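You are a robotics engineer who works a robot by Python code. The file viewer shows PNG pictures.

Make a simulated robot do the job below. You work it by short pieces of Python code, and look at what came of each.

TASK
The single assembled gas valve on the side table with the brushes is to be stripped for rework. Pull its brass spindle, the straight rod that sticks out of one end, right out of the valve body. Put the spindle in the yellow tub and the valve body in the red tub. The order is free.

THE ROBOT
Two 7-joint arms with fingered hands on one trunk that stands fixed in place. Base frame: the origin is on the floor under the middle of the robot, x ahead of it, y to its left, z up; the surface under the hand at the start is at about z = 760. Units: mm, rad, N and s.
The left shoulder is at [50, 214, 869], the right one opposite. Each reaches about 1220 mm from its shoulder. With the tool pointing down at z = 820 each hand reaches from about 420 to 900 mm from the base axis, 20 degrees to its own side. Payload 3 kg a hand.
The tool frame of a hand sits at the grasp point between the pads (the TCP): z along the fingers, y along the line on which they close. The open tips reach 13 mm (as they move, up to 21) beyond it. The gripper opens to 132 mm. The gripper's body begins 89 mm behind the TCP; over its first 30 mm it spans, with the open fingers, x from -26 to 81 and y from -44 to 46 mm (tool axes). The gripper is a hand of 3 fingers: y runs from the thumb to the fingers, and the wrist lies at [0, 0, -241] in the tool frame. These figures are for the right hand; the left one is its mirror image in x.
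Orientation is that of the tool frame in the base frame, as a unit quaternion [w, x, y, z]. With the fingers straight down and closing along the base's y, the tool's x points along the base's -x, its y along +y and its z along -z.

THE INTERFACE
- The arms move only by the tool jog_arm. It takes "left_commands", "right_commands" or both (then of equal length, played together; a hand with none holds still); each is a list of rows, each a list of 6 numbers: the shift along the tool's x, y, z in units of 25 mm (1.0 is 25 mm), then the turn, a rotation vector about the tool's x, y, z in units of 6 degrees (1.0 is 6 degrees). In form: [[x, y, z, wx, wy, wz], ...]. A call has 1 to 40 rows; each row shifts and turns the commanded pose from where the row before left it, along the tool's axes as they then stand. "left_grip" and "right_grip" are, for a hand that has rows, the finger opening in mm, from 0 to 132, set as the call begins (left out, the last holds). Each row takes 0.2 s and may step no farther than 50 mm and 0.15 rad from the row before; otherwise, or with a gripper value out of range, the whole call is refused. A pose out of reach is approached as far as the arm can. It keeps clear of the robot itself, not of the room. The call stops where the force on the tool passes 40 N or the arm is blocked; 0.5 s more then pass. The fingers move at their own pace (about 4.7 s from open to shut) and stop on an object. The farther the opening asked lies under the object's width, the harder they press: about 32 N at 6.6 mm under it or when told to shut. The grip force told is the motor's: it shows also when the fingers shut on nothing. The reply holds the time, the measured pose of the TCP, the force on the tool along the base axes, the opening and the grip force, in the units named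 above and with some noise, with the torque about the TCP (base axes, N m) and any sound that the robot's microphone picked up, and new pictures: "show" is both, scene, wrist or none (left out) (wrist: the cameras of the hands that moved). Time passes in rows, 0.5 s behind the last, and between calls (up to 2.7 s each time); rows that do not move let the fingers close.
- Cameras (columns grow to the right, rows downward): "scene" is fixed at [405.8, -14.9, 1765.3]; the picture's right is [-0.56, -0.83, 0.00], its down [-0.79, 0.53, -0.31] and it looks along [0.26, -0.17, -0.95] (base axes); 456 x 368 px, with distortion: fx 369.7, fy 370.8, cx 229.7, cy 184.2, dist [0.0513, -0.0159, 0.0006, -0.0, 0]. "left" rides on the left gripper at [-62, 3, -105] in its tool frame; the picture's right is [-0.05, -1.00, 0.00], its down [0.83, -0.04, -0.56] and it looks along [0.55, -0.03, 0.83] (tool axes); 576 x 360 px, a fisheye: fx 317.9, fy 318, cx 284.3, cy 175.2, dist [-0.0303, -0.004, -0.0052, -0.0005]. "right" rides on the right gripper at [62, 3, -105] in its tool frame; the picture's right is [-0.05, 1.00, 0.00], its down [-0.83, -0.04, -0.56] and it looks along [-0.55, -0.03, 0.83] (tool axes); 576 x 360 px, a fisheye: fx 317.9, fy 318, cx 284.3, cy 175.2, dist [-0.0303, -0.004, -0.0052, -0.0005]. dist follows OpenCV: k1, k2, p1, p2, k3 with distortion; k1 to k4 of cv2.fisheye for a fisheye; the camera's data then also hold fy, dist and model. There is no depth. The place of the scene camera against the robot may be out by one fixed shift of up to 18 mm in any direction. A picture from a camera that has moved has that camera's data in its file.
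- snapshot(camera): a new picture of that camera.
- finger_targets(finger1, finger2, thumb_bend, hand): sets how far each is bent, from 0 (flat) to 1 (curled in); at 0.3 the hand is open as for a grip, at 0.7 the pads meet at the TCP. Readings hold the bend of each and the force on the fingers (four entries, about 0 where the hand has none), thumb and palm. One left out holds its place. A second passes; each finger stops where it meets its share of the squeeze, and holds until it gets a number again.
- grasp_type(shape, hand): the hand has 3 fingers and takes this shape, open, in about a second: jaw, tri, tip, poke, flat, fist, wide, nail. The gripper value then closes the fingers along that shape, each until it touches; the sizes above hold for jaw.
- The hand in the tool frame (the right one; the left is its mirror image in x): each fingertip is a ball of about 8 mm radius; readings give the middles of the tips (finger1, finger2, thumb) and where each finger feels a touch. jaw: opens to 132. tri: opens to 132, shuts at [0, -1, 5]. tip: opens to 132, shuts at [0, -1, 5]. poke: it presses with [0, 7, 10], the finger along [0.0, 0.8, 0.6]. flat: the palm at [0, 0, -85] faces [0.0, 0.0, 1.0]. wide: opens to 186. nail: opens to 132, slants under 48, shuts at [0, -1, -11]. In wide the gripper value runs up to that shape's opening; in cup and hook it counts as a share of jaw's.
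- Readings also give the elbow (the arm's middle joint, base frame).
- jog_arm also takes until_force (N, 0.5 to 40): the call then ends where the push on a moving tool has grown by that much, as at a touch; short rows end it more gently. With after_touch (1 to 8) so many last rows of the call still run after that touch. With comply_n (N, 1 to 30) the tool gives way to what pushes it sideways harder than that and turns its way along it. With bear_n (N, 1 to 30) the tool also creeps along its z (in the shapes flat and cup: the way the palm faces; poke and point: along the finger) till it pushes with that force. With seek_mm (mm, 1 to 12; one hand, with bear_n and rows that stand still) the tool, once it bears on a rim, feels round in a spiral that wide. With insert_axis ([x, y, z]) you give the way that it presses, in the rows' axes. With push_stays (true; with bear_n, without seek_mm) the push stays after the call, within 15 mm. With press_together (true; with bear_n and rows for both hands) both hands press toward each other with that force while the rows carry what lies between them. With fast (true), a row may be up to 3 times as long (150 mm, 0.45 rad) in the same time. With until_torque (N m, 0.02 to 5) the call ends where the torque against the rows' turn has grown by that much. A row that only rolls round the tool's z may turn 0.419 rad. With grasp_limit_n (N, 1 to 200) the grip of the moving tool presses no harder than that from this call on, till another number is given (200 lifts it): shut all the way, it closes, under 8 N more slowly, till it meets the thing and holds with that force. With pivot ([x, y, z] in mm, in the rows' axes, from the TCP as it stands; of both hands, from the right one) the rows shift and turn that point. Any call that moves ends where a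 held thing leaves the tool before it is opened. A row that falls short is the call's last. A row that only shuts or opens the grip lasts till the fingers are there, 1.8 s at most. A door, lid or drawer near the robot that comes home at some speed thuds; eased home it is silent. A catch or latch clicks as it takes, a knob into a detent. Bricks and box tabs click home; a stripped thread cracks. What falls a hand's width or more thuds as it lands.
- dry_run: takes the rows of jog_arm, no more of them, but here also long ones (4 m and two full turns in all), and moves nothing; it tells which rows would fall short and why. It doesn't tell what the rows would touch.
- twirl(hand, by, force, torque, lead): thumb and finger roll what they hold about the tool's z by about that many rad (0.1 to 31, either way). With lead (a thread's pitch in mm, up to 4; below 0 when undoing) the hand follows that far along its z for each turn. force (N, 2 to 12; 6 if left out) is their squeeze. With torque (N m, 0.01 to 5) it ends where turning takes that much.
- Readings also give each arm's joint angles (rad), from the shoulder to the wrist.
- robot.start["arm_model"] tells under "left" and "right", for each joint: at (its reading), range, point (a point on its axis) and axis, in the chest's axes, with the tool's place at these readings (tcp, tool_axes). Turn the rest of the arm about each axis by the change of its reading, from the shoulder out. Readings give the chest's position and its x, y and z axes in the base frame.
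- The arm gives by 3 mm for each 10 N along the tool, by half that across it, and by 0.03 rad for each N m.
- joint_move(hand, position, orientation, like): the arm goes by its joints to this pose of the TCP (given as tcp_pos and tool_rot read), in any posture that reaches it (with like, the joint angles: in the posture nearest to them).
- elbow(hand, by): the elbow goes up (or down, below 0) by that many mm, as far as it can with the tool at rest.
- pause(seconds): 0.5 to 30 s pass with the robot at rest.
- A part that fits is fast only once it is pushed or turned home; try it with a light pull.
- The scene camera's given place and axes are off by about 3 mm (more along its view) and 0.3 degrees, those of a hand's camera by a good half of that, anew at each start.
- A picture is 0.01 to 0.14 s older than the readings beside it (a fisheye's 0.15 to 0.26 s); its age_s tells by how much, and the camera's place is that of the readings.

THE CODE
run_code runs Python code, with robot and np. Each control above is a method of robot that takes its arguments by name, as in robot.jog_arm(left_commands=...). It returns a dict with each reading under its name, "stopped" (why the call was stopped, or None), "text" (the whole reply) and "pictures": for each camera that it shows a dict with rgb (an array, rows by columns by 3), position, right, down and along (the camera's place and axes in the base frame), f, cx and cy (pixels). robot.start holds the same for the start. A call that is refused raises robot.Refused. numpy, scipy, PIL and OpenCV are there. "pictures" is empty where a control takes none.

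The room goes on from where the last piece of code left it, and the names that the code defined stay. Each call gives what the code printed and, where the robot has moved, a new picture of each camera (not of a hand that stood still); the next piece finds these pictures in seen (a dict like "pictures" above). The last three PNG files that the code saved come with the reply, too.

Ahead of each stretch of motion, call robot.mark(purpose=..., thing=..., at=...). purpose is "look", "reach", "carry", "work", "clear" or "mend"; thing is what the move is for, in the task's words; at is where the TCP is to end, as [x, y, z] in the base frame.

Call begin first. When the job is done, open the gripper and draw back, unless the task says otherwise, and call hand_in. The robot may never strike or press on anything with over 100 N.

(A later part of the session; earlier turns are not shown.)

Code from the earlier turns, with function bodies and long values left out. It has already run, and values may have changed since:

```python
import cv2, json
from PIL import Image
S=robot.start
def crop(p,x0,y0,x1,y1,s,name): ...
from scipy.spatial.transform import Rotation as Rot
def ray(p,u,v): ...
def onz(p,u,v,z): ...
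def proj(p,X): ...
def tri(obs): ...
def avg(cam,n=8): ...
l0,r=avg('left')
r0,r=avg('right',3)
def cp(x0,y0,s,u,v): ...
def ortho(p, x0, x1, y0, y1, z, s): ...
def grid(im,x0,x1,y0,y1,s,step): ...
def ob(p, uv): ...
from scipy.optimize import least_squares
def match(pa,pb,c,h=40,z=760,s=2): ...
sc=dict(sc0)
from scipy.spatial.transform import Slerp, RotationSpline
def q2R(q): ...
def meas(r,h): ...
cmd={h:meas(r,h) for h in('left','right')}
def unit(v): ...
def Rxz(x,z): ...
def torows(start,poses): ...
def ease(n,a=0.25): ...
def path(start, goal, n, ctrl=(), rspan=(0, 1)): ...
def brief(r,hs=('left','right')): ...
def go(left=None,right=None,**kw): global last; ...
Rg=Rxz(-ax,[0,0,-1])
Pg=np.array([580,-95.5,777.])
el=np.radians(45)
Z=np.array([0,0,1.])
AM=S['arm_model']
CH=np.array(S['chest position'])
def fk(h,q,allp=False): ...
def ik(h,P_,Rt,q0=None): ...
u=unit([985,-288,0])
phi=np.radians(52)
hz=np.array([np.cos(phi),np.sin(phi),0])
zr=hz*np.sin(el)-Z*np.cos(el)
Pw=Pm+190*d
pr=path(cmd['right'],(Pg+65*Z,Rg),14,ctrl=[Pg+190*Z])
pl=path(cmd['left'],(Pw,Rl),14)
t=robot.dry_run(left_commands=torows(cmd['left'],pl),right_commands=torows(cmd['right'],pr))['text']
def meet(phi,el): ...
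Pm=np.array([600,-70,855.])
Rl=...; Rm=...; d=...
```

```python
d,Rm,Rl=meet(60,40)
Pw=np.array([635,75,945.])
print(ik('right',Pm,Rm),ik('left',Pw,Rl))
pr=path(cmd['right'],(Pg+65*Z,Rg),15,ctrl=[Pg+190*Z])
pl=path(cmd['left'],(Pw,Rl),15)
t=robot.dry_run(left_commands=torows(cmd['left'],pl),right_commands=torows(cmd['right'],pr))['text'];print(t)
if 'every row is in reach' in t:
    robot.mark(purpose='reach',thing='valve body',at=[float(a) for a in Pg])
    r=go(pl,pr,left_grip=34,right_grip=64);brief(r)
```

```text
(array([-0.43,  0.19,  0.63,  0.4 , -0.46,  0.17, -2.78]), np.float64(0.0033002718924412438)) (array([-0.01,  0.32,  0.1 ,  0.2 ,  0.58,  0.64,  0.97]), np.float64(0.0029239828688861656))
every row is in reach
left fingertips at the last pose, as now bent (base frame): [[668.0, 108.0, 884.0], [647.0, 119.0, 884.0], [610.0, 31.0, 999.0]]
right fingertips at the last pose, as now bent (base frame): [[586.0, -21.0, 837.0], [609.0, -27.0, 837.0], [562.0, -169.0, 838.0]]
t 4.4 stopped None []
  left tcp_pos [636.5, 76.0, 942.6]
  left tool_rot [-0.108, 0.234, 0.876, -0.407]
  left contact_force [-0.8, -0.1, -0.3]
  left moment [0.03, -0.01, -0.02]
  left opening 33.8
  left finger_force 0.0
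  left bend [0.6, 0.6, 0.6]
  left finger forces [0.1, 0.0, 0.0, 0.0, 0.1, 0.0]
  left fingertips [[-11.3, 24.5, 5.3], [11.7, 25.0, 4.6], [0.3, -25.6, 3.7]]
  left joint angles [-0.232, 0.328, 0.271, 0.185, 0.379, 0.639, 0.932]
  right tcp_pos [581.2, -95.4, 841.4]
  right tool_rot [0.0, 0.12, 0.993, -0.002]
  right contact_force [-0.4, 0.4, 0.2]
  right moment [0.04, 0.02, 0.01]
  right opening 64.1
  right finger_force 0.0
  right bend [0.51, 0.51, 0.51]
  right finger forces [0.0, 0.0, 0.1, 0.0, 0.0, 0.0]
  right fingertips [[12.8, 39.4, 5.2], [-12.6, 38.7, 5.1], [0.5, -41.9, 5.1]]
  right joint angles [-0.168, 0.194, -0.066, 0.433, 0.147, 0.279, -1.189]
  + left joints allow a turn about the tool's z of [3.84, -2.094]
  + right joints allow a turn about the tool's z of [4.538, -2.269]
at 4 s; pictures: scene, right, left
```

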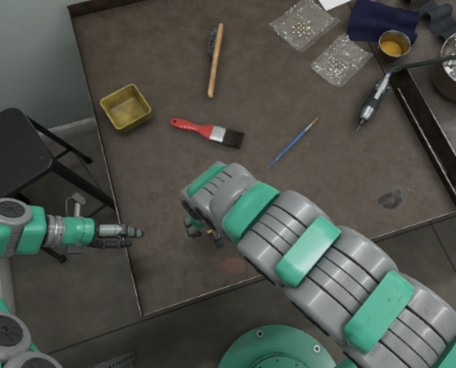

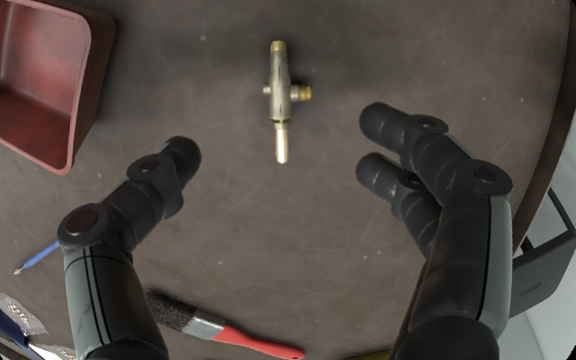

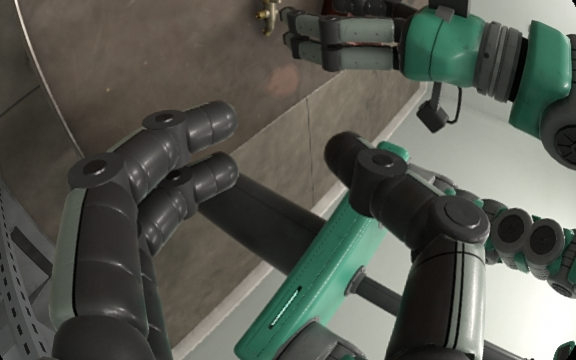

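```python
r1,_=avg('right');l1,_=avg('left')
crop(r1,240,30,330,175,7,'a.png')
crop(l1,240,0,320,60,12,'b.png')
box2=(535,635,-140,-55)
Image.fromarray(np.hstack([grid(ortho(p,*box2,773,6),*box2,6,10) for p in (r1,l0,l1)])).save('c.png')
```

```text
at 4 s; pictures: a.png, b.png, c.png
```

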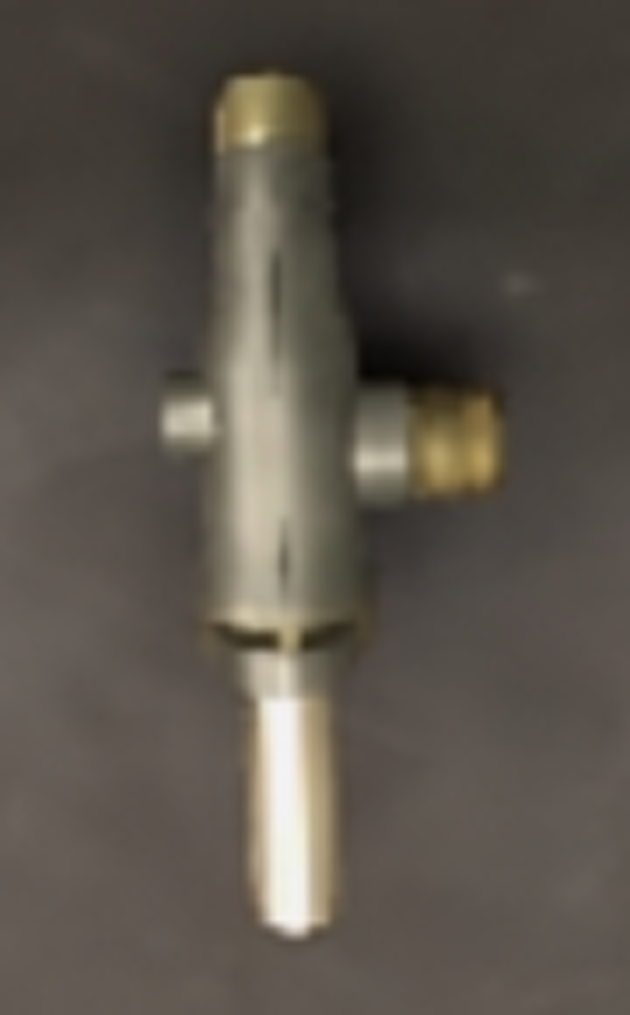

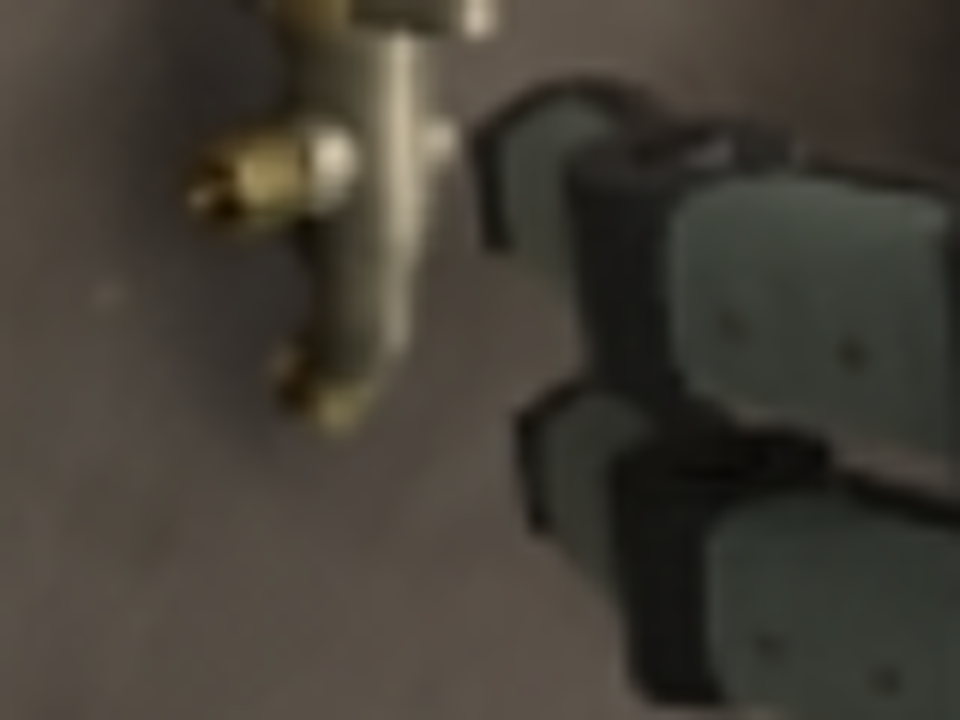

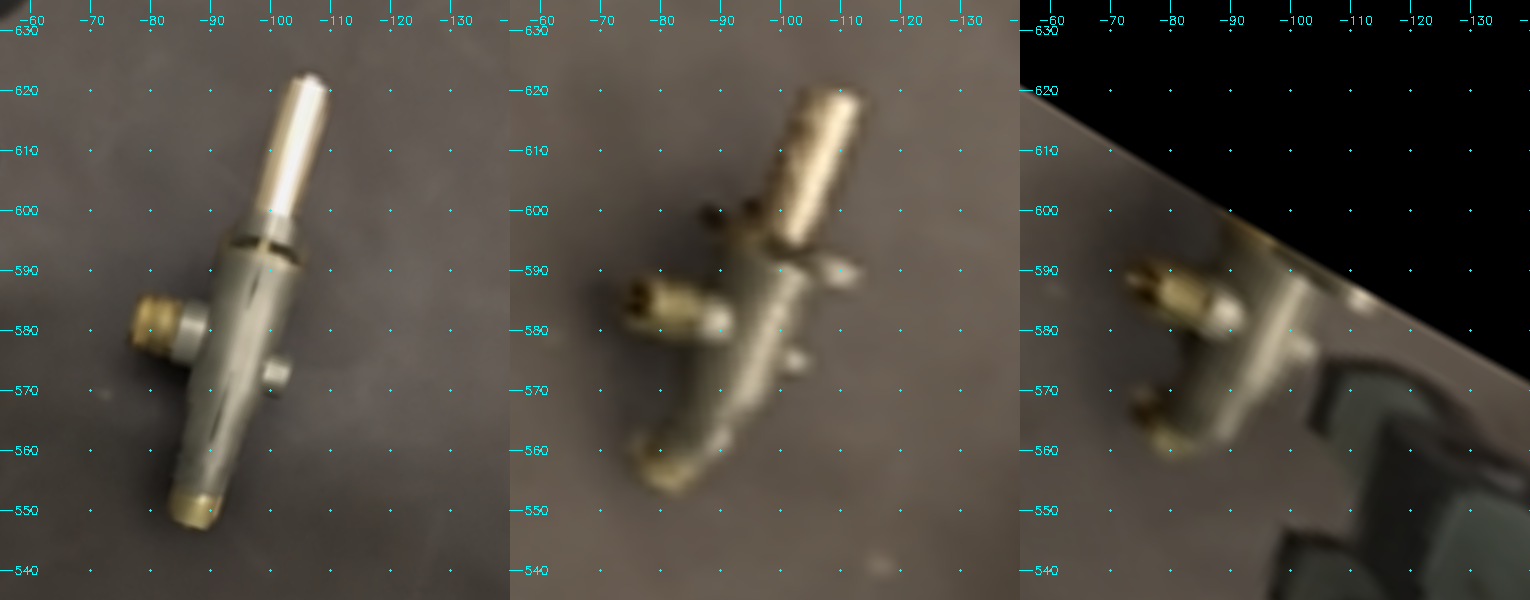

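```python
A_=lambda u,v:(r1,*cp(240,30,7,u,v));B_=lambda u,v:(l1,*cp(240,0,12,u,v));C_=lambda u,v:(l0,*cp(465,15,12,u,v))
print('speck',tri([A_(520,285),B_(108,293),C_(178,487)]))
print('speck2',tri([(r1,203,37),C_(513,818)]))
print('port end',tri([A_(502,440),B_(218,192),C_(283,435)]))
print('port step',tri([A_(410,443),B_(300,172),C_(345,460)]))
print('stub top',tri([A_(185,420),B_(437,140),C_(450,535)]))
print('nozzle',tri([A_(268,105),B_(315,390),C_(300,680)]))
print('sp tip',tri([A_(295,930),C_(503,155)]))
print('sp root',tri([A_(292,697),C_(455,345)]))
print('ear',tri([A_(290,615),B_(478,15),C_(503,412)]))
Pn,Rn=meas(last,'right')
for n,uv in dict(portA=(440,388),portB=(440,498),neckA=(380,385),neckB=(380,505),portend=(502,440),bodyL=(205,570),bodyR=(365,570),rearL=(213,290),rearR=(345,290),stub=(163,412),tip=(295,932),root=(292,697),flange=(288,630),spL=(250,800),spR=(338,800),noz=(268,75)).items():
    X=onz(*A_(*uv),772);print(n,X,Rn.T@(X-Pn))
crop(r1,340,85,460,215,7,'a.png')
for k in last['right_fingertips']: print(proj(r1,Pn+Rn@np.array(k)))
im=cv2.resize(r1['rgb'],None,fx=3,fy=3,interpolation=cv2.INTER_CUBIC)
def ball(im,p,X,rad,s=3,off=(0,0),col=(0,255,0)):
    v=unit(X-p['position']);a=unit(np.cross(v,[0.3,0.5,0.8]));b=np.cross(v,a)
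    th=np.linspace(0,2*np.pi,40)[:,None];uv=proj(p,X+rad*(np.cos(th)*a+np.sin(th)*b))
    cv2.polylines(im,[np.round((uv-off+.5)*s-.5).astype(np.int32)],True,col,1)
for k in last['right_fingertips']: ball(im,r1,Pn+Rn@np.array(k),8)
Image.fromarray(im[:720,300:1500]).save('a.png')
```

```text
speck (array([575.15, -73.14, 755.84]), [1.4, 1.3, 0.6])
speck2 (array([ 534.11, -130.3 ,  755.23]), [1.2, 1.2])
port end (array([584.45, -78.42, 769.18]), [1.7, 1.1, 0.8])
port step (array([582.14, -85.91, 771.39]), [2.0, 1.0, 1.0])
stub top (array([ 574.66, -103.  ,  770.92]), [1.8, 1.3, 0.8])
nozzle (array([553.25, -89.49, 759.09]), [1.8, 1.2, 1.5])
sp tip (array([ 620.09, -106.25,  775.73]), [0.2, 0.2])
sp root (array([597.83, -99.64, 775.91]), [0.3, 0.3])
ear (array([590.85, -99.64, 783.27]), [3.9, 2.1, 1.8])
portA [576.52 -80.78 772.  ] [ 8.06 13.36 69.34]
portB [585.81 -83.37 772.  ] [-1.58 13.06 69.35]
neckA [574.92 -85.37 772.  ] [ 8.52  8.52 69.36]
neckB [585.02 -88.29 772.  ] [-1.98  8.09 69.37]
portend [582.27 -77.12 772.  ] [ 3.35 18.29 69.33]
bodyL [ 586.4  -103.93  772.  ] [-7.05 -6.77 69.43]
bodyR [590.29 -91.12 772.  ] [-7.77  6.6  69.38]
rearL [563.29 -95.81 772.  ] [17.33 -4.39 69.41]
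rearR [566.36 -85.78 772.  ] [16.74  6.08 69.37]
stub [ 572.01 -102.87  772.  ] [ 7.18 -9.17 69.43]
tip [ 622.63 -107.15  772.  ] [-43.01  -1.26  69.43]
root [ 599.86 -100.44  772.  ] [-19.29  -0.17  69.41]
flange [593.72 -98.91 772.  ] [-12.96  -0.15  69.41]
spL [ 608.42 -106.94  772.  ] [-29.15  -4.45  69.43]
spR [610.66 -99.51 772.  ] [-29.56   3.3   69.4 ]
noz [547.61 -86.39 772.  ] [34.8   1.02 69.38]
[[377.99 122.01]]
[[370.84 176.7 ]]
[[177.65 159.37]]
at 4 s; pictures: a.png
```

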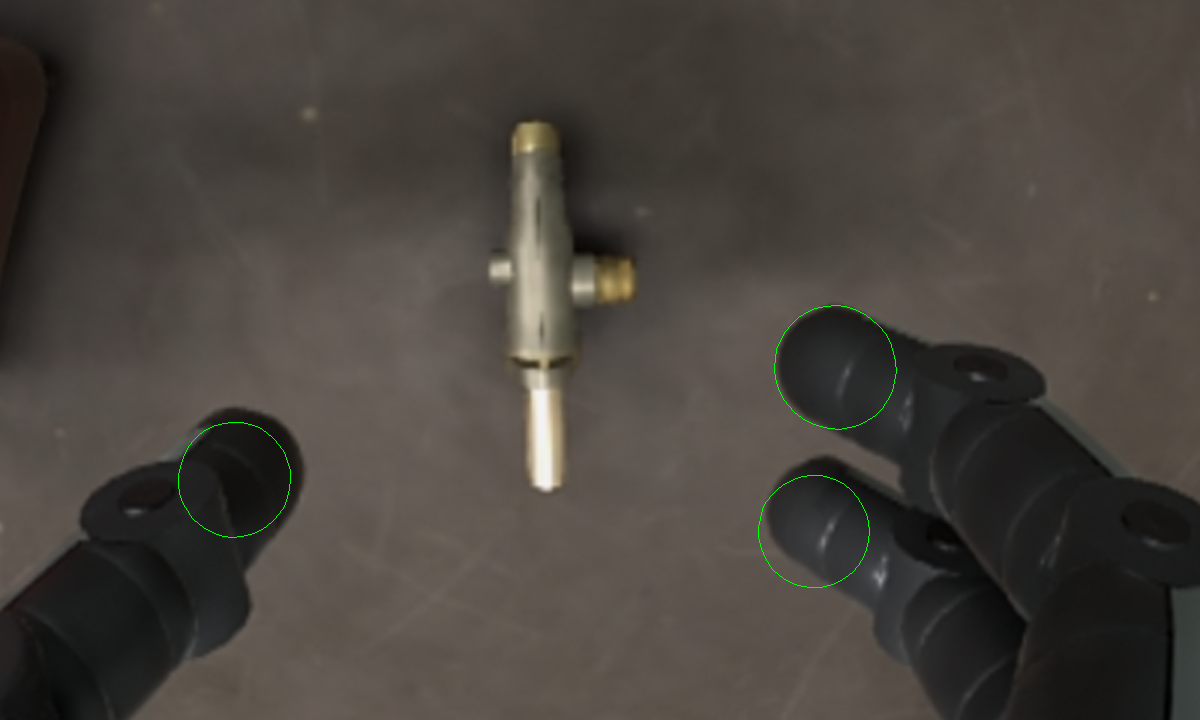

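```python
boxT=(420,900,-600,160)
views={'r0':r0,'r1':r1,'l0':l0,'l1':l1,'sc':sc}
O={}
for n,p in views.items():
    o=ortho(p,*boxT,758,2);g=cv2.cvtColor(o,cv2.COLOR_RGB2GRAY).astype(np.float32)
    O[n]=(o,cv2.GaussianBlur(g,(0,0),2.0)-cv2.GaussianBlur(g,(0,0),10))
def tablemask(o):
    o=cv2.GaussianBlur(o,(0,0),2).astype(float);R,G,B=o[...,0],o[...,1],o[...,2]
    return (R>62)&(R<150)&(R-B>5)&(R-G<45)&(R>G)
matches=[]
for a,b in(('r1','r0'),('r1','l0'),('r1','l1'),('l0','l1'),('r1','sc'),('r0','sc'),('l0','sc')):
    ma,mb=tablemask(O[a][0]),tablemask(O[b][0]);res=[]
    for i in range(60,O[a][1].shape[0]-60,50):
        for j in range(60,O[a][1].shape[1]-60,50):
            if ma[i-45:i+45,j-45:j+45].mean()<0.999 or mb[i-55:i+55,j-55:j+55].mean()<0.999: continue
            R=cv2.matchTemplate(O[b][1][i-50:i+50,j-50:j+50],O[a][1][i-36:i+36,j-36:j+36],cv2.TM_CCOEFF_NORMED)
            _,m,_,l=cv2.minMaxLoc(R)
            if m<0.7 or min(l)==0 or max(l)==28: continue
            x,y=l;dx=(R[y,x-1]-R[y,x+1])/(2*(R[y,x-1]-2*R[y,x]+R[y,x+1]));dy=(R[y-1,x]-R[y+1,x])/(2*(R[y-1,x]-2*R[y,x]+R[y+1,x]))
            Xa=np.array([boxT[1]-i/2,boxT[3]-j/2,758]);Xb=Xa-np.array([y+dy-14,x+dx-14,0])/2
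            matches.append((a,b,proj(views[a],Xa)[0],proj(views[b],Xb)[0]));res.append(Xb-Xa)
    print(a,b,len(res),np.mean(res,0) if res else None,np.std(res,0) if res else None)
out=[]
for n,p,rd,h in(('r0',r0,S,'right'),('l0',l0,S,'left'),('l1',l1,last,'left')):
    im=cv2.resize(np.clip((p['rgb']/255.)**0.6*255,0,255).astype(np.uint8),None,fx=3,fy=3,interpolation=cv2.INTER_CUBIC);Pn,Rn=meas(rd,h)
    for k in rd[h+'_fingertips']: ball(im,p,Pn+Rn@np.array(k),8)
    out.append(im[270:660,150:1560])
Image.fromarray(np.vstack(out)).save('a.png')
```

```text
r1 r0 37 [-0.22 -1.05  0.  ] [0.43 0.39 0.  ]
r1 l0 3 [ 2.04 -0.28  0.  ] [0.24 0.17 0.  ]
r1 l1 3 [ 3.09 -0.64  0.  ] [0.21 0.27 0.  ]
l0 l1 12 [ 1.98 -0.25  0.  ] [0.6  0.43 0.  ]
r1 sc 11 [2.14 0.81 0.  ] [0.4  0.42 0.  ]
r0 sc 43 [2.41 1.35 0.  ] [0.63 0.68 0.  ]
l0 sc 55 [-0.44  1.3   0.  ] [0.37 0.36 0.  ]
at 4 s; pictures: a.png
```

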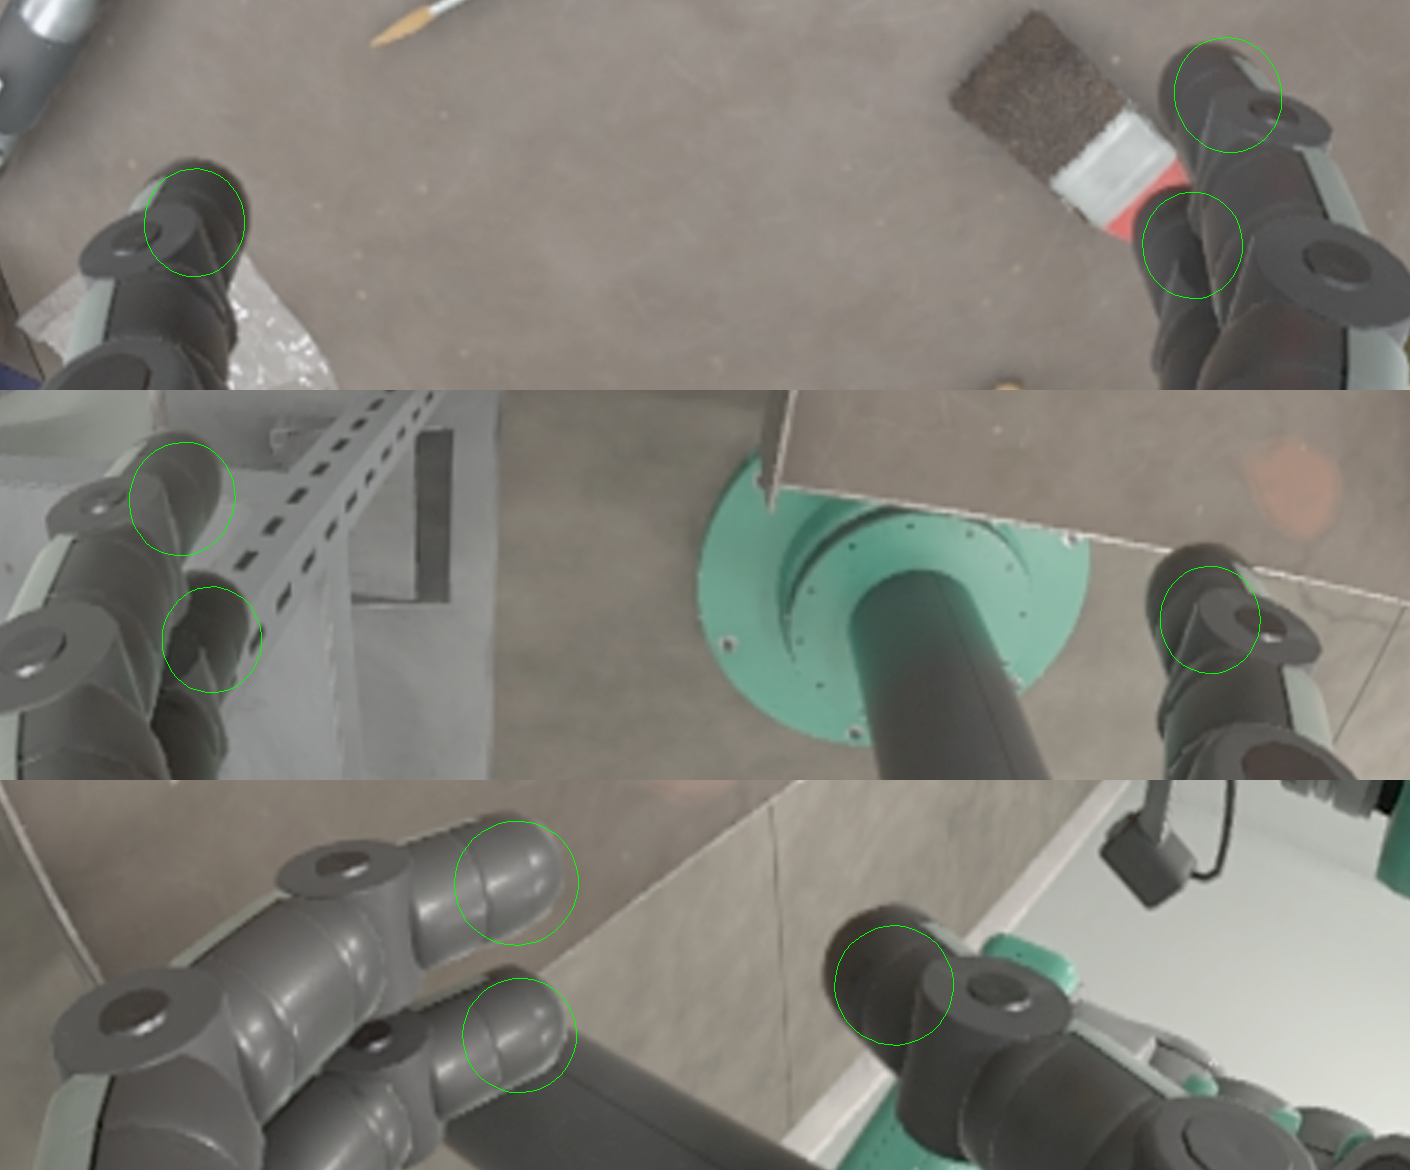

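```python
camof={'r0':'right','r1':'right','l0':'left','l1':'left','sc':'scene'}
def corr(p,x):
    B=np.stack([p['right'],p['down'],p['along']],1);q=dict(p)
    q['position']=p['position']+B@x[:3];B2=B@Rot.from_rotvec(x[3:]/1000).as_matrix()
    q['right'],q['down'],q['along']=B2.T;return q
rd1=last
tipobs=[('r0',S,'right',[(-10,4),(-10,-8),(0,-5)]),('r1',rd1,'right',[(0,-3),(8,-18),(7,-10)]),('l0',S,'left',[(-10,-12),(-10,-17),(-8,-17)]),('l1',rd1,'left',[(-10,-10),(-8,-14),(-5,-15)])]
vn=['r0','r1','l0','l1']
def unpack(x):
    C={'right':x[:6],'left':x[6:12],'scene':x[12:18]}
    V={n:corr(p,C[camof[n]]) for n,p in views.items()}
    V2=dict(V)
    for i,n in enumerate(vn): V2[n]=corr(V[n],x[19+6*i:25+6*i])
    return C,V,V2
def f(x):
    C,V,V2=unpack(x);z=758+x[18];e=[]
    for a,b,ua,ub in matches: e+=list((onz(V2[a],*ua,z)-onz(V2[b],*ub,z))[:2]/0.5)
    for n,rd,h,ds in tipobs:
        Pn,Rn=meas(rd,h);X=Pn+np.array(rd[h+'_fingertips'])@Rn.T
        e+=list(((proj(V[n],X)-proj(views[n],X)-np.array(ds)/3)/2.).ravel())
    e+=list(x[:12]/np.tile([1.5]*3+[3]*3,2))+list(x[12:18]/np.array([8,8,10,5,5,5]))+list(x[19:]/np.tile([.3]*3+[1.2]*3,4))
    return np.array(e)
s=least_squares(f,np.zeros(43),max_nfev=6);sd=np.sqrt(np.diag(np.linalg.inv(s.jac.T@s.jac)))
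print(s.x[:19]);print(sd[:19]);print(np.sqrt(np.mean(s.fun**2)))
CAL,V,V2=unpack(s.x);ZT=758+s.x[18]
A_=lambda u,v:(V2['r1'],*cp(240,30,7,u,v));B_=lambda u,v:(V2['l1'],*cp(240,0,12,u,v));C_=lambda u,v:(V2['l0'],*cp(465,15,12,u,v))
Pn,Rn=meas(rd1,'right')
for n,o in dict(speck=[A_(520,285),B_(108,293),C_(178,487)],portend=[A_(502,440),B_(218,192),C_(283,435)],portstep=[A_(410,443),B_(290,175),C_(338,458)],stub=[A_(185,420),B_(437,140),C_(450,535)],nozzle=[A_(268,105),B_(315,390),C_(300,680)],tip=[A_(295,930),C_(503,155)],root=[A_(292,697),C_(450,345)]).items():
    X,e=tri(o);print(n,X,e,Rn.T@(X-Pn))
```

```text
[-0.36  1.   -0.71  0.28  1.44 -2.15  1.3   1.6   0.47 -2.1   0.76  0.13 -2.94  4.54  3.15  3.86  4.68 -2.03  0.76]
[0.37 0.35 0.53 1.14 1.09 1.16 0.42 0.37 0.56 1.42 1.56 1.37 1.98 1.74 1.01 1.65 1.88 1.05 0.6 ]
0.5203782864054943
speck [573.65 -72.77 758.84] [0.1, 0.2, 0.3] [12.76 20.51 82.48]
portend [582.88 -78.   772.12] [0.4, 0.1, 0.3] [ 2.55 17.58 69.21]
portstep [580.62 -85.15 773.53] [0.3, 0.2, 0.6] [ 3.04 10.08 67.83]
stub [ 573.22 -102.2   774.22] [0.5, 0.4, 0.3] [ 6.16 -8.23 67.21]
nozzle [551.99 -88.88 762.34] [0.4, 0.8, 1.0] [29.96 -0.31 79.05]
tip [ 618.63 -105.91  778.32] [0.8, 0.8] [-38.82  -1.04  63.11]
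root [596.59 -99.3  777.98] [1.3, 1.3] [-15.84   0.13  63.43]
at 4 s; pictures: none, as the robot has not moved
```

```python
def rel(h,P_,R_,rd=None):
    # command that brings the measured pose to (P_,R_)
    p,R=meas(rd or last,h);return cmd[h][0]+(P_-p),R_@R.T@cmd[h][1]
Pg=Pn+Rn@np.array([2.7,-1.0,0]);Pg[2]=776
Rg=Rxz(Rn@[1,0.028,0],-Z)
robot.mark(purpose='reach',thing='valve body',at=[float(a) for a in Pg])
r=go(right=path(cmd['right'],rel('right',Pg,Rg),6),right_grip=52);brief(r,['right']);print(Pg)
r2,_=avg('right',4);l2,_=avg('left',4);rd2=r
crop(r2,170,60,400,260,5,'a.png');crop(l2,220,0,320,70,10,'b.png')
```

```text
t 6.0 stopped None []
  right tcp_pos [576.3, -95.7, 776.3]
  right tool_rot [0.0, 0.134, 0.991, 0.003]
  right contact_force [-0.1, -0.2, -0.1]
  right moment [-0.01, 0.02, -0.01]
  right opening 52.2
  right finger_force 0.1
  right bend [0.55, 0.55, 0.54]
  right finger forces [0.0, 0.1, 0.1, 0.1, 0.0, 0.1]
  right fingertips [[11.2, 32.8, 5.1], [-12.1, 33.2, 4.9], [0.6, -34.7, 3.6]]
  right joint angles [-0.18, 0.223, -0.056, 0.452, 0.15, 0.22, -1.175]
  + right joints allow a turn about the tool's z of [4.538, -2.269]
[578.34 -95.73 776.  ]
at 6 s; pictures: scene, right, a.png, b.png
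```

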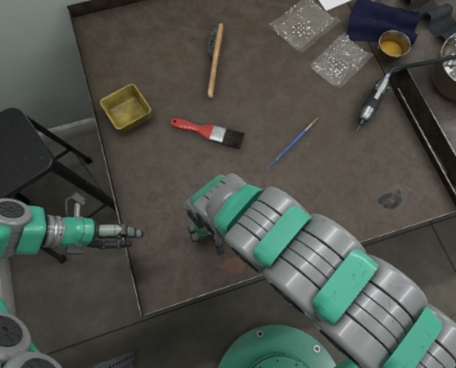

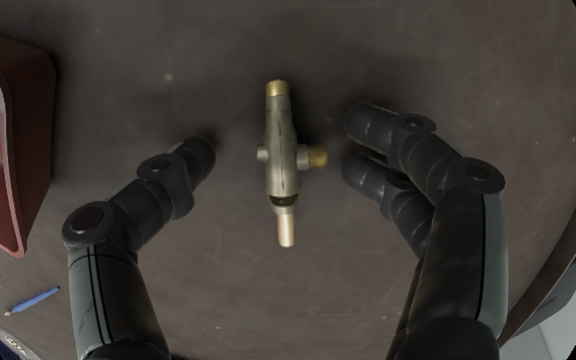

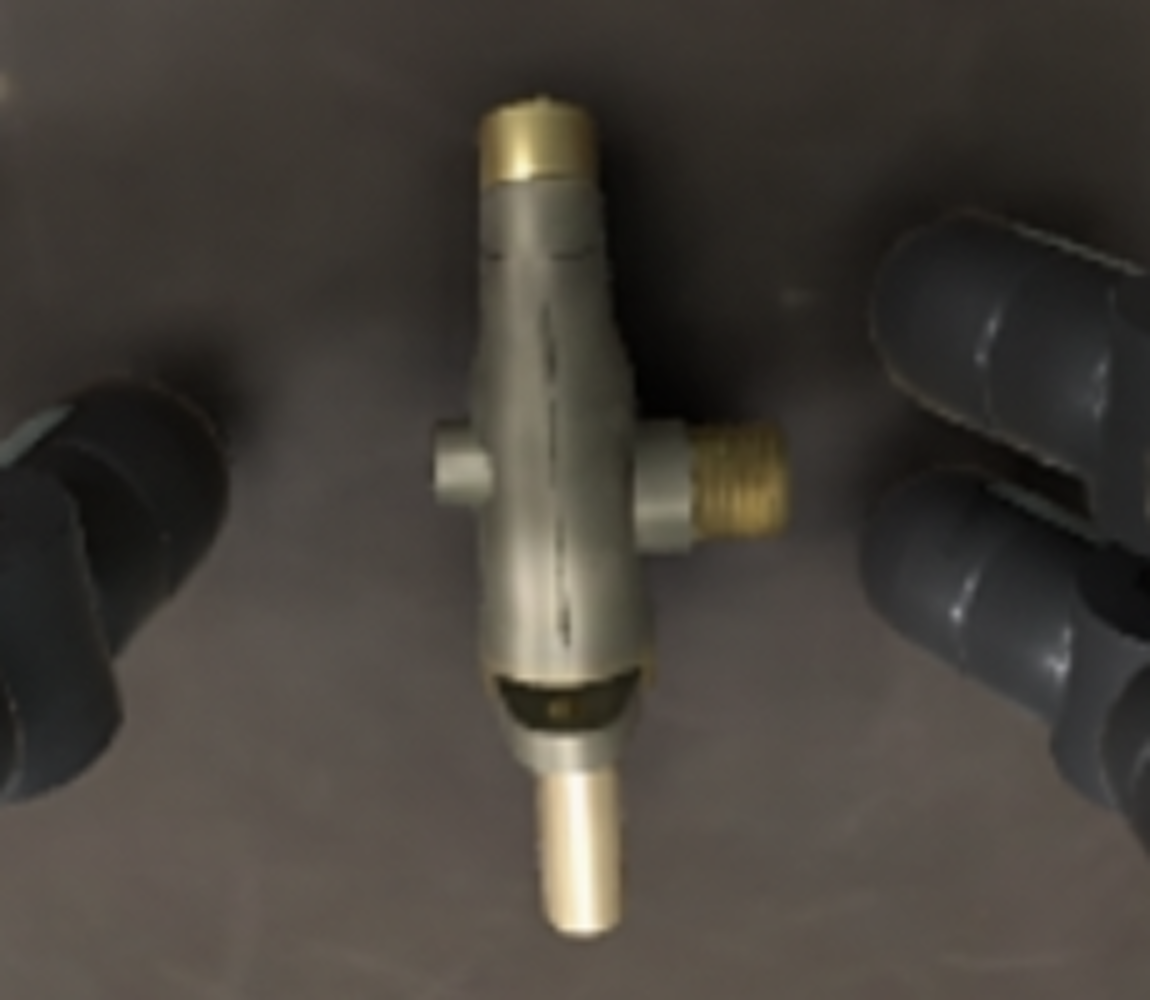

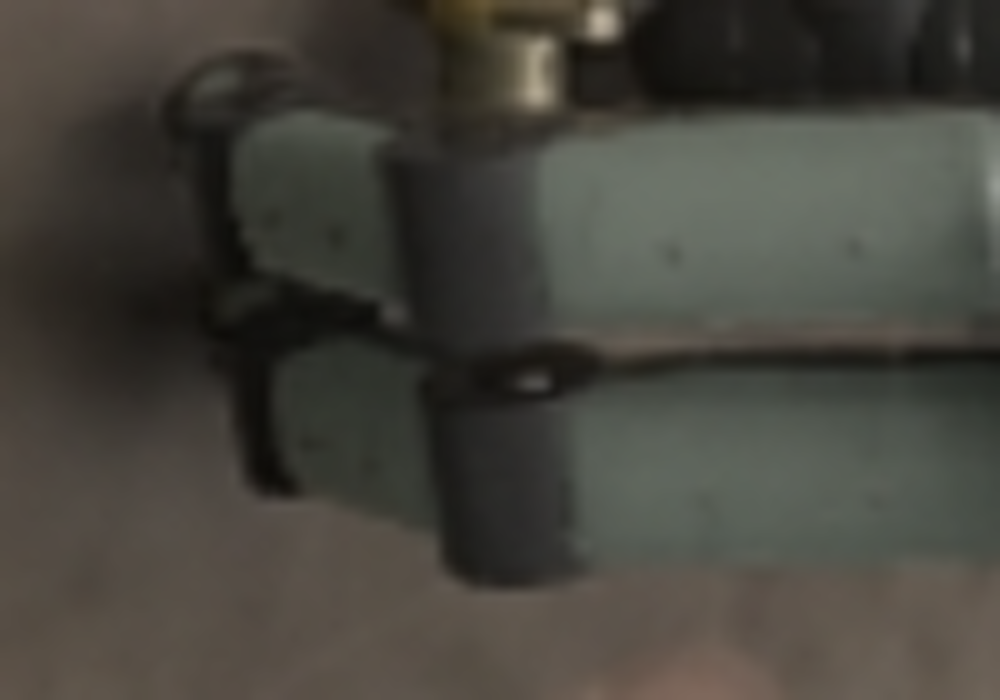

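```python
R2=corr(r2,CAL['right']);D_=lambda u,v:(R2,*cp(170,60,5,u,v))
P2,Q2=meas(rd2,'right')
for n,o in dict(speck=[A_(520,285),D_(793,295)],portend=[A_(502,440),D_(786,480)],portend3=[A_(502,440),D_(786,480),B_(218,192),C_(283,435)],portstep=[A_(410,443),D_(694,485)],stub=[A_(163,412),D_(435,463)],nozzle=[A_(270,150),D_(540,180)],tip=[A_(295,936),D_(582,938)],ear=[A_(290,637),D_(563,708)]).items():
    X,e=tri(o);print(n,X,e,Q2.T@(X-P2))
def ontool(o,Pq,Qq,axis,val):
    a,b=ray(*o);a=Qq.T@(a-Pq);b=Qq.T@b;return a+b*(val-a[axis])/b[axis]
for n,uv in dict(f1=(967,312),f2=(952,560),th=(122,478)).items(): print(n,ontool(D_(*uv),P2,Q2,2,5))
print(cmd['right'][0])
```

```text
speck [572.93 -73.68 761.78] [0.9, 0.9] [ 9.08 20.25 14.65]
portend [580.46 -78.44 778.09] [0.8, 0.8] [ 0.58 17.76 -1.68]
portend3 [583.07 -78.35 772.24] [0.8, 1.3, 0.4, 0.1] [-1.92 18.5   4.17]
portstep [578.54 -85.42 778.42] [0.7, 0.7] [ 0.58 10.51 -2.05]
stub [ 569.5  -102.97  780.75] [0.8, 0.8] [ 4.63 -8.78 -4.5 ]
nozzle [553.49 -89.48 772.43] [0.7, 0.7] [23.64 -0.09  3.89]
tip [ 614.07 -105.84  787.86] [0.9, 0.9] [-39.09   0.33 -11.59]
ear [586.02 -97.98 792.14] [1.2, 1.2] [ -9.96   0.48 -15.84]
f1 [11.33 32.1   5.  ]
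f2 [-12.06  32.59   5.  ]
th [ -0.45 -37.55   5.  ]
[577.14 -95.83 776.6 ]
at 6 s; pictures: none, as the robot has not moved
```

```python
def step(h,v,n=1,hold=0):
    p,R=cmd[h];v=np.array(v,float)
    ps=[(p+R@v*(i+1)/n,R) for i in range(n)];return ps+[ps[-1]]*hold
r=go(right=step('right',[-1.8,-0.3,0],1,9),right_grip=0);brief(r,['right'])
r3,_=avg('right',4);rd3=r
def cropg(p,x0,y0,x1,y1,s,name,g=0.7):
    q=dict(p);q['rgb']=np.clip((p['rgb']/255.)**g*255,0,255).astype(np.uint8);crop(q,x0,y0,x1,y1,s,name)
cropg(r3,170,60,400,260,5,'a.png')
```

```text
t 8.5 stopped None []
  right tcp_pos [577.0, -97.0, 776.7]
  right tool_rot [0.0, 0.134, 0.991, 0.003]
  right contact_force [-1.0, 0.0, 0.8]
  right moment [-0.02, -0.02, 0.0]
  right opening 13.2
  right finger_force 28.6
  right bend [0.68, 0.7, 0.65]
  right finger forces [14.8, 11.5, 0.1, 0.0, 27.9, 0.0]
  right fingertips [[12.0, 11.6, 5.5], [-11.6, 7.5, 4.4], [0.2, -14.2, 3.3]]
  right joint angles [-0.175, 0.225, -0.054, 0.45, 0.148, 0.22, -1.176]
  + left_mean force [-0.12, -0.05, -0.16]
  + right_mean force [0.03, 0.02, -0.11]
  + right_touch [[11.5, 6.5, 4.2], [-12.0, 3.5, 2.8], [1.5, -9.9, 3.3]]
  + right joints allow a turn about the tool's z of [4.538, -2.269]
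at 8 s; pictures: scene, right, a.png
```

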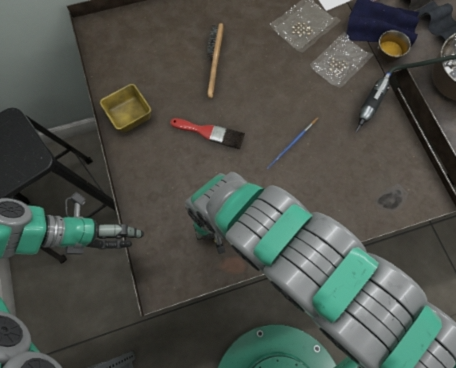

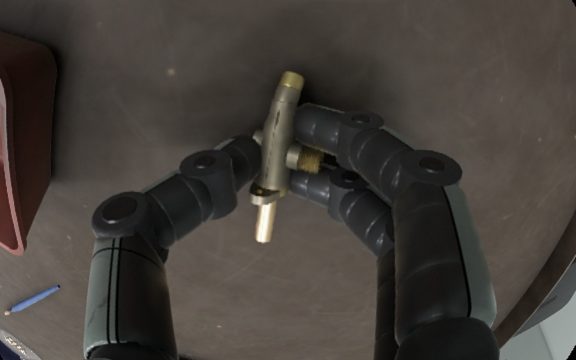

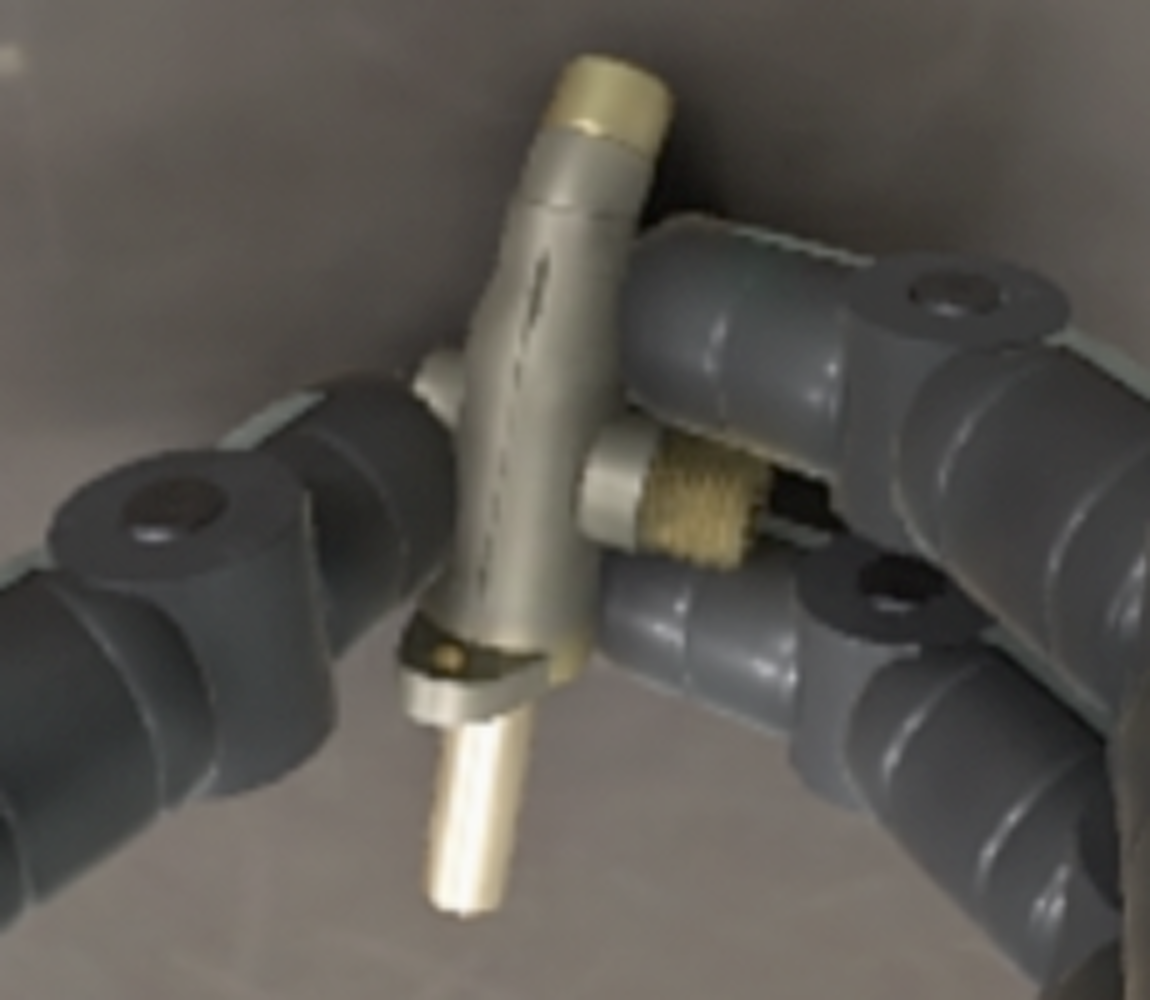

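```python
R3=corr(r3,CAL['right']);E_=lambda u,v:(R3,*cp(170,60,5,u,v));P3,Q3=meas(rd3,'right')
pts={n:ontool(E_(*uv),P3,Q3,2,z) for n,(uv,z) in dict(tip=((462,900),0),root=((490,725),0),body=((526,600),1),rear=((570,260),2)).items()}
print(pts);st=unit(pts['tip']-pts['rear']);print(st,unit(pts['tip']-pts['root']))
st=unit([-0.98,-0.19,-0.04])
qR=np.array(rd3['right_joint angles']);qL=np.array(rd3['left_joint angles'])
Fs=Rxz(-st,np.array([0,0,1.])-st*st[2])   # spindle frame in right tool
for ph,e,roll in((60,40,0),(60,40,15),(60,40,-15),(60,30,0),(55,40,0),(55,40,15),(55,40,-15),(55,45,15),(55,45,-15)):
    d_,Rm_,Rl_=meet(ph,e);Rr=Rot.from_rotvec(d_*np.radians(roll)).as_matrix()
    print(ph,e,roll,(Rr@Rm_)[:,2],*ik('right',Pm,Rr@Rm_@Fs.T,qR),ik('left',Pm+80*d_,Rr@Rl_,qL)[0])
```

```text
{'tip': array([-46.65, -12.17,   0.  ]), 'root': array([-25.41,  -7.77,   0.  ]), 'body': array([-13.25,  -3.9 ,   1.  ]), 'rear': array([15.92,  1.14,  2.  ])}
[-0.98 -0.21 -0.03] [-0.98 -0.2   0.  ]
60 40 0 [ 0.32  0.56 -0.77] [-0.22  0.29 -0.03  0.5  -1.14 -0.18 -1.33] 0.0025941786390359573 [-0.33  0.34  0.26  0.18  0.46  0.62  1.03]
60 40 15 [ 0.09  0.67 -0.74] [-0.5   0.19  0.63  0.34 -0.4   0.32 -3.  ] 25.982954170854676 [-0.33  0.34  0.26  0.18  0.46  0.62  1.29]
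60 40 -15 [ 0.53  0.41 -0.74] [-0.24  0.28 -0.05  0.51 -0.57 -0.16 -1.76] 0.002238071378305308 [-0.34  0.34  0.26  0.17  0.46  0.62  0.77]
60 30 0 [ 0.25  0.43 -0.87] [-0.39  0.22  0.41  0.41 -0.29  0.17 -2.81] 0.004131838331252391 [-0.26  0.39  0.23  0.14  0.68  0.67  1.03]
55 40 0 [ 0.37  0.53 -0.77] [-0.25  0.28  0.01  0.51 -1.05 -0.16 -1.37] 0.0024666617034154906 [-0.31  0.36  0.21  0.14  0.53  0.66  1.04]
55 40 15 [ 0.14  0.66 -0.74] [-0.47  0.2   0.63  0.35 -0.36  0.29 -3.  ] 13.484363352493997 [-0.31  0.36  0.21  0.14  0.53  0.66  1.3 ]
55 40 -15 [ 0.57  0.36 -0.74] [-0.23  0.28 -0.09  0.51 -0.45 -0.16 -1.74] 0.0023482973232949616 [-0.31  0.36  0.21  0.14  0.53  0.66  0.77]
55 45 15 [ 0.18  0.71 -0.68] [-0.1   0.31 -0.09  0.49 -1.35 -0.26 -1.12] 0.002911420986091507 [-0.35  0.34  0.22  0.16  0.42  0.64  1.29]
55 45 -15 [ 0.6   0.41 -0.68] [-0.2   0.29 -0.1   0.51 -0.43 -0.21 -1.75] 0.002712667976317938 [-0.34  0.34  0.22  0.16  0.43  0.64  0.77]
at 8 s; pictures: none, as the robot has not moved
```

```python
for P_ in([600,-80,855.],[560,-80,855.],[560,-40,855.]):
  for ph,e in((60,30),(65,30),(65,20),(70,20),(70,10)):
    d_,Rm_,Rl_=meet(ph,e);P_=np.array(P_)
    a,ea=ik('right',P_,Rm_@Fs.T,qR);b,eb=ik('left',P_+70*d_,Rl_,qL)
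    print(P_,ph,e,a,round(ea,1),b,round(eb,1))
```

```text
[600. -80. 855.] 60 30 [-0.37  0.22  0.41  0.41 -0.29  0.18 -2.83] 0.0 [-0.29  0.39  0.24  0.15  0.67  0.66  1.03] 0.0
[600. -80. 855.] 65 30 [-0.36  0.23  0.41  0.4  -0.23  0.2  -2.98] 0.0 [-0.33  0.36  0.3   0.19  0.59  0.62  1.  ] 0.0
[600. -80. 855.] 65 20 [-0.34  0.24  0.26  0.39 -0.16  0.22 -2.83] 0.0 [-0.27  0.41  0.27  0.16  0.81  0.66  1.  ] 0.0
[600. -80. 855.] 70 20 [-0.33  0.24  0.26  0.38 -0.13  0.24 -2.94] 0.0 [-0.32  0.38  0.34  0.2   0.72  0.62  0.94] 0.0
[600. -80. 855.] 70 10 [-0.31  0.25  0.13  0.37 -0.1   0.28 -2.8 ] 0.0 [-0.25  0.43  0.29  0.18  0.94  0.66  0.94] 0.0
[560. -80. 855.] 60 30 [-0.39  0.21  0.43  0.45 -0.52  0.14 -2.59] 0.0 [-0.35  0.34  0.31  0.22  0.5   0.61  0.92] 0.0
[560. -80. 855.] 65 30 [-0.38  0.21  0.44  0.44 -0.45  0.16 -2.78] 0.0 [-0.35  0.32  0.35  0.25  0.46  0.57  0.91] 0.0
[560. -80. 855.] 65 20 [-0.38  0.22  0.3   0.43 -0.33  0.19 -2.68] 0.0 [-0.34  0.37  0.35  0.23  0.62  0.62  0.87] 0.0
[560. -80. 855.] 70 20 [-0.37  0.22  0.31  0.42 -0.31  0.2  -2.8 ] 0.0 [-0.34  0.35  0.4   0.26  0.56  0.58  0.85] 0.0
[560. -80. 855.] 70 10 [-0.37  0.23  0.18  0.41 -0.23  0.24 -2.69] 0.0 [-0.33  0.4   0.39  0.24  0.75  0.63  0.8 ] 0.0
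[560. -40. 855.] 60 30 [-0.47  0.21  0.41  0.45 -0.51  0.13 -2.51] 0.0 [-0.3   0.34  0.32  0.22  0.46  0.62  0.88] 0.0
[560. -40. 855.] 65 30 [-0.35  0.27 -0.04  0.52 -1.22 -0.13 -1.21] 0.0 [-0.3   0.32  0.35  0.25  0.42  0.58  0.88] 0.0
[560. -40. 855.] 65 20 [-0.44  0.23  0.28  0.42 -0.29  0.19 -2.63] 0.0 [-0.28  0.37  0.35  0.22  0.58  0.63  0.84] 0.0
[560. -40. 855.] 70 20 [-0.44  0.23  0.29  0.42 -0.26  0.2  -2.75] 0.0 [-0.28  0.35  0.4   0.26  0.52  0.59  0.83] 0.0
[560. -40. 855.] 70 10 [-0.42  0.24  0.15  0.4  -0.17  0.24 -2.65] 0.0 [-0.26  0.4   0.38  0.23  0.71  0.65  0.79] 0.0
at 8 s; pictures: none, as the robot has not moved
```

```python
d,Rm_,Rl=meet(67,27);Rm=Rm_@Fs.T;Pm=np.array([567,-85,840.])
tipW=Pm+Rm@pts['tip']
Ppre=tipW+35*d+Rl@np.array([6,0,0])
pr=path(cmd['right'],(Pm,Rm),20,ctrl=[cmd['right'][0]+50*Z],rspan=(0,1))
# lift leads the turn
e_=ease(20);up=[1-(1-min(1,(i+1)/14))**2 for i in range(20)];up[0]=0.08;up[1]=0.24
sl=Slerp([0,1],Rot.from_matrix([cmd['right'][1],Rm]));er=np.r_[0,ease(19,0.2)]
p0=cmd['right'][0]
pr=[(np.r_[p0[:2]+(Pm-p0)[:2]*er[i],p0[2]+(Pm-p0)[2]*up[i]],sl(min(1,er[i])).as_matrix()) for i in range(20)]
pl=path(cmd['left'],(Ppre,Rl),20,ctrl=[Ppre+50*d])
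print(np.abs(np.linalg.norm(np.array(torows(cmd['right'],pr))[:,3:],axis=1)).max()*np.radians(6),Ppre)
t=robot.dry_run(left_commands=torows(cmd['left'],pl),right_commands=torows(cmd['right'],pr))['text'];print(t)
# rough clearance of the two hands along the way
def skel(op,sx):
    o=op/2+8;L=[]
    for x in(-12,12): L+=[(np.array([x,o,5]),np.array([x,o+20,-4]),10),(np.array([x,o+20,-4]),np.array([x,o+42,-22]),12),(np.array([x,o+42,-22]),np.array([x,45,-75]),13)]
    L+=[(np.array([0,-o,4]),np.array([0,-o-40,-35]),13),(np.array([0,-o-40,-35]),np.array([0,-40,-85]),14),(np.array([0,0,-115]),np.array([0,0,-240]),48),(np.array([62*sx,3,-105]),np.array([40*sx,3,-125]),24)]
    return np.array([a+(b-a)*u for a,b,r_ in L for u in np.linspace(0,1,6)]),np.array([r_ for a,b,r_ in L for u in range(6)])
def clear(L,R_,ol=34,orr=13):
    a,ra=skel(ol,-1);b,rb=skel(orr,1);a=L[0]+a@L[1].T;b=R_[0]+b@R_[1].T
    return (np.linalg.norm(a[:,None]-b[None],axis=2)-ra[:,None]-rb[None]).min()
print([round(clear(a,b)) for a,b in zip(pl,pr)])
```

```text
0.1100558023136262 [593.57 -14.91 876.  ]
every row is in reach
left fingertips at the last pose, as now bent (base frame): [[608.0, -13.0, 850.0], [586.0, -3.0, 850.0], [588.0, -29.0, 896.0]]
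right fingertips at the last pose, as now bent (base frame): [[554.0, -91.0, 829.0], [562.0, -71.0, 840.0], [581.0, -87.0, 838.0]]
[101, 100, 98, 95, 92, 84, 77, 73, 69, 67, 65, 64, 64, 64, 64, 61, 58, 55, 53, 53]
at 8 s; pictures: scene
```

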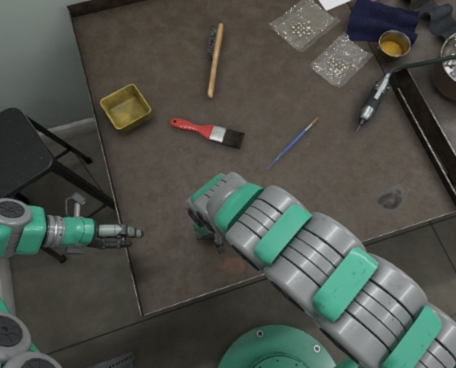

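```python
robot.mark(purpose='carry',thing='gas valve',at=[float(a) for a in Pm])
r=go(pl,pr);brief(r);rd4=r
r4,_=avg('right',4);l4,_=avg('left',4)
cropg(r4,170,60,400,330,4,'a.png');cropg(l4,160,0,420,220,4,'b.png')
```

```text
t 13.0 stopped None []
  left tcp_pos [595.0, -14.4, 873.0]
  left tool_rot [-0.106, 0.171, 0.836, -0.511]
  left contact_force [0.5, -0.1, -0.2]
  left moment [0.0, 0.04, -0.02]
  left opening 33.8
  left finger_force 0.0
  left bend [0.6, 0.6, 0.6]
  left finger forces [0.0, 0.0, 0.0, 0.0, 0.0, 0.0]
  left fingertips [[-11.3, 24.5, 5.3], [11.7, 25.0, 4.6], [0.3, -25.6, 3.7]]
  left joint angles [-0.312, 0.33, 0.344, 0.286, 0.501, 0.534, 0.833]
  right tcp_pos [565.9, -85.7, 839.8]
  right tool_rot [0.188, -0.614, 0.76, 0.1]
  right contact_force [-0.5, 0.5, -1.0]
  right moment [-0.04, -0.03, 0.01]
  right opening 12.5
  right finger_force 31.7
  right bend [0.68, 0.7, 0.65]
  right finger forces [17.8, 12.6, 0.0, 0.1, 32.0, 0.0]
  right fingertips [[11.8, 11.0, 5.7], [-11.6, 7.5, 4.4], [0.2, -14.2, 3.3]]
  right joint angles [-0.213, 0.145, 0.41, 0.51, -0.651, 0.171, -2.597]
  + right_touch [[11.2, 7.3, 4.3], [-11.6, 4.6, 2.6], [1.3, -9.4, 3.0]]
  + left joints allow a turn about the tool's z of [3.84, -2.269]
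  + right joints allow a turn about the tool's z of [6.283, -0.524]
at 13 s; pictures: scene, right, left, a.png, b.png
```

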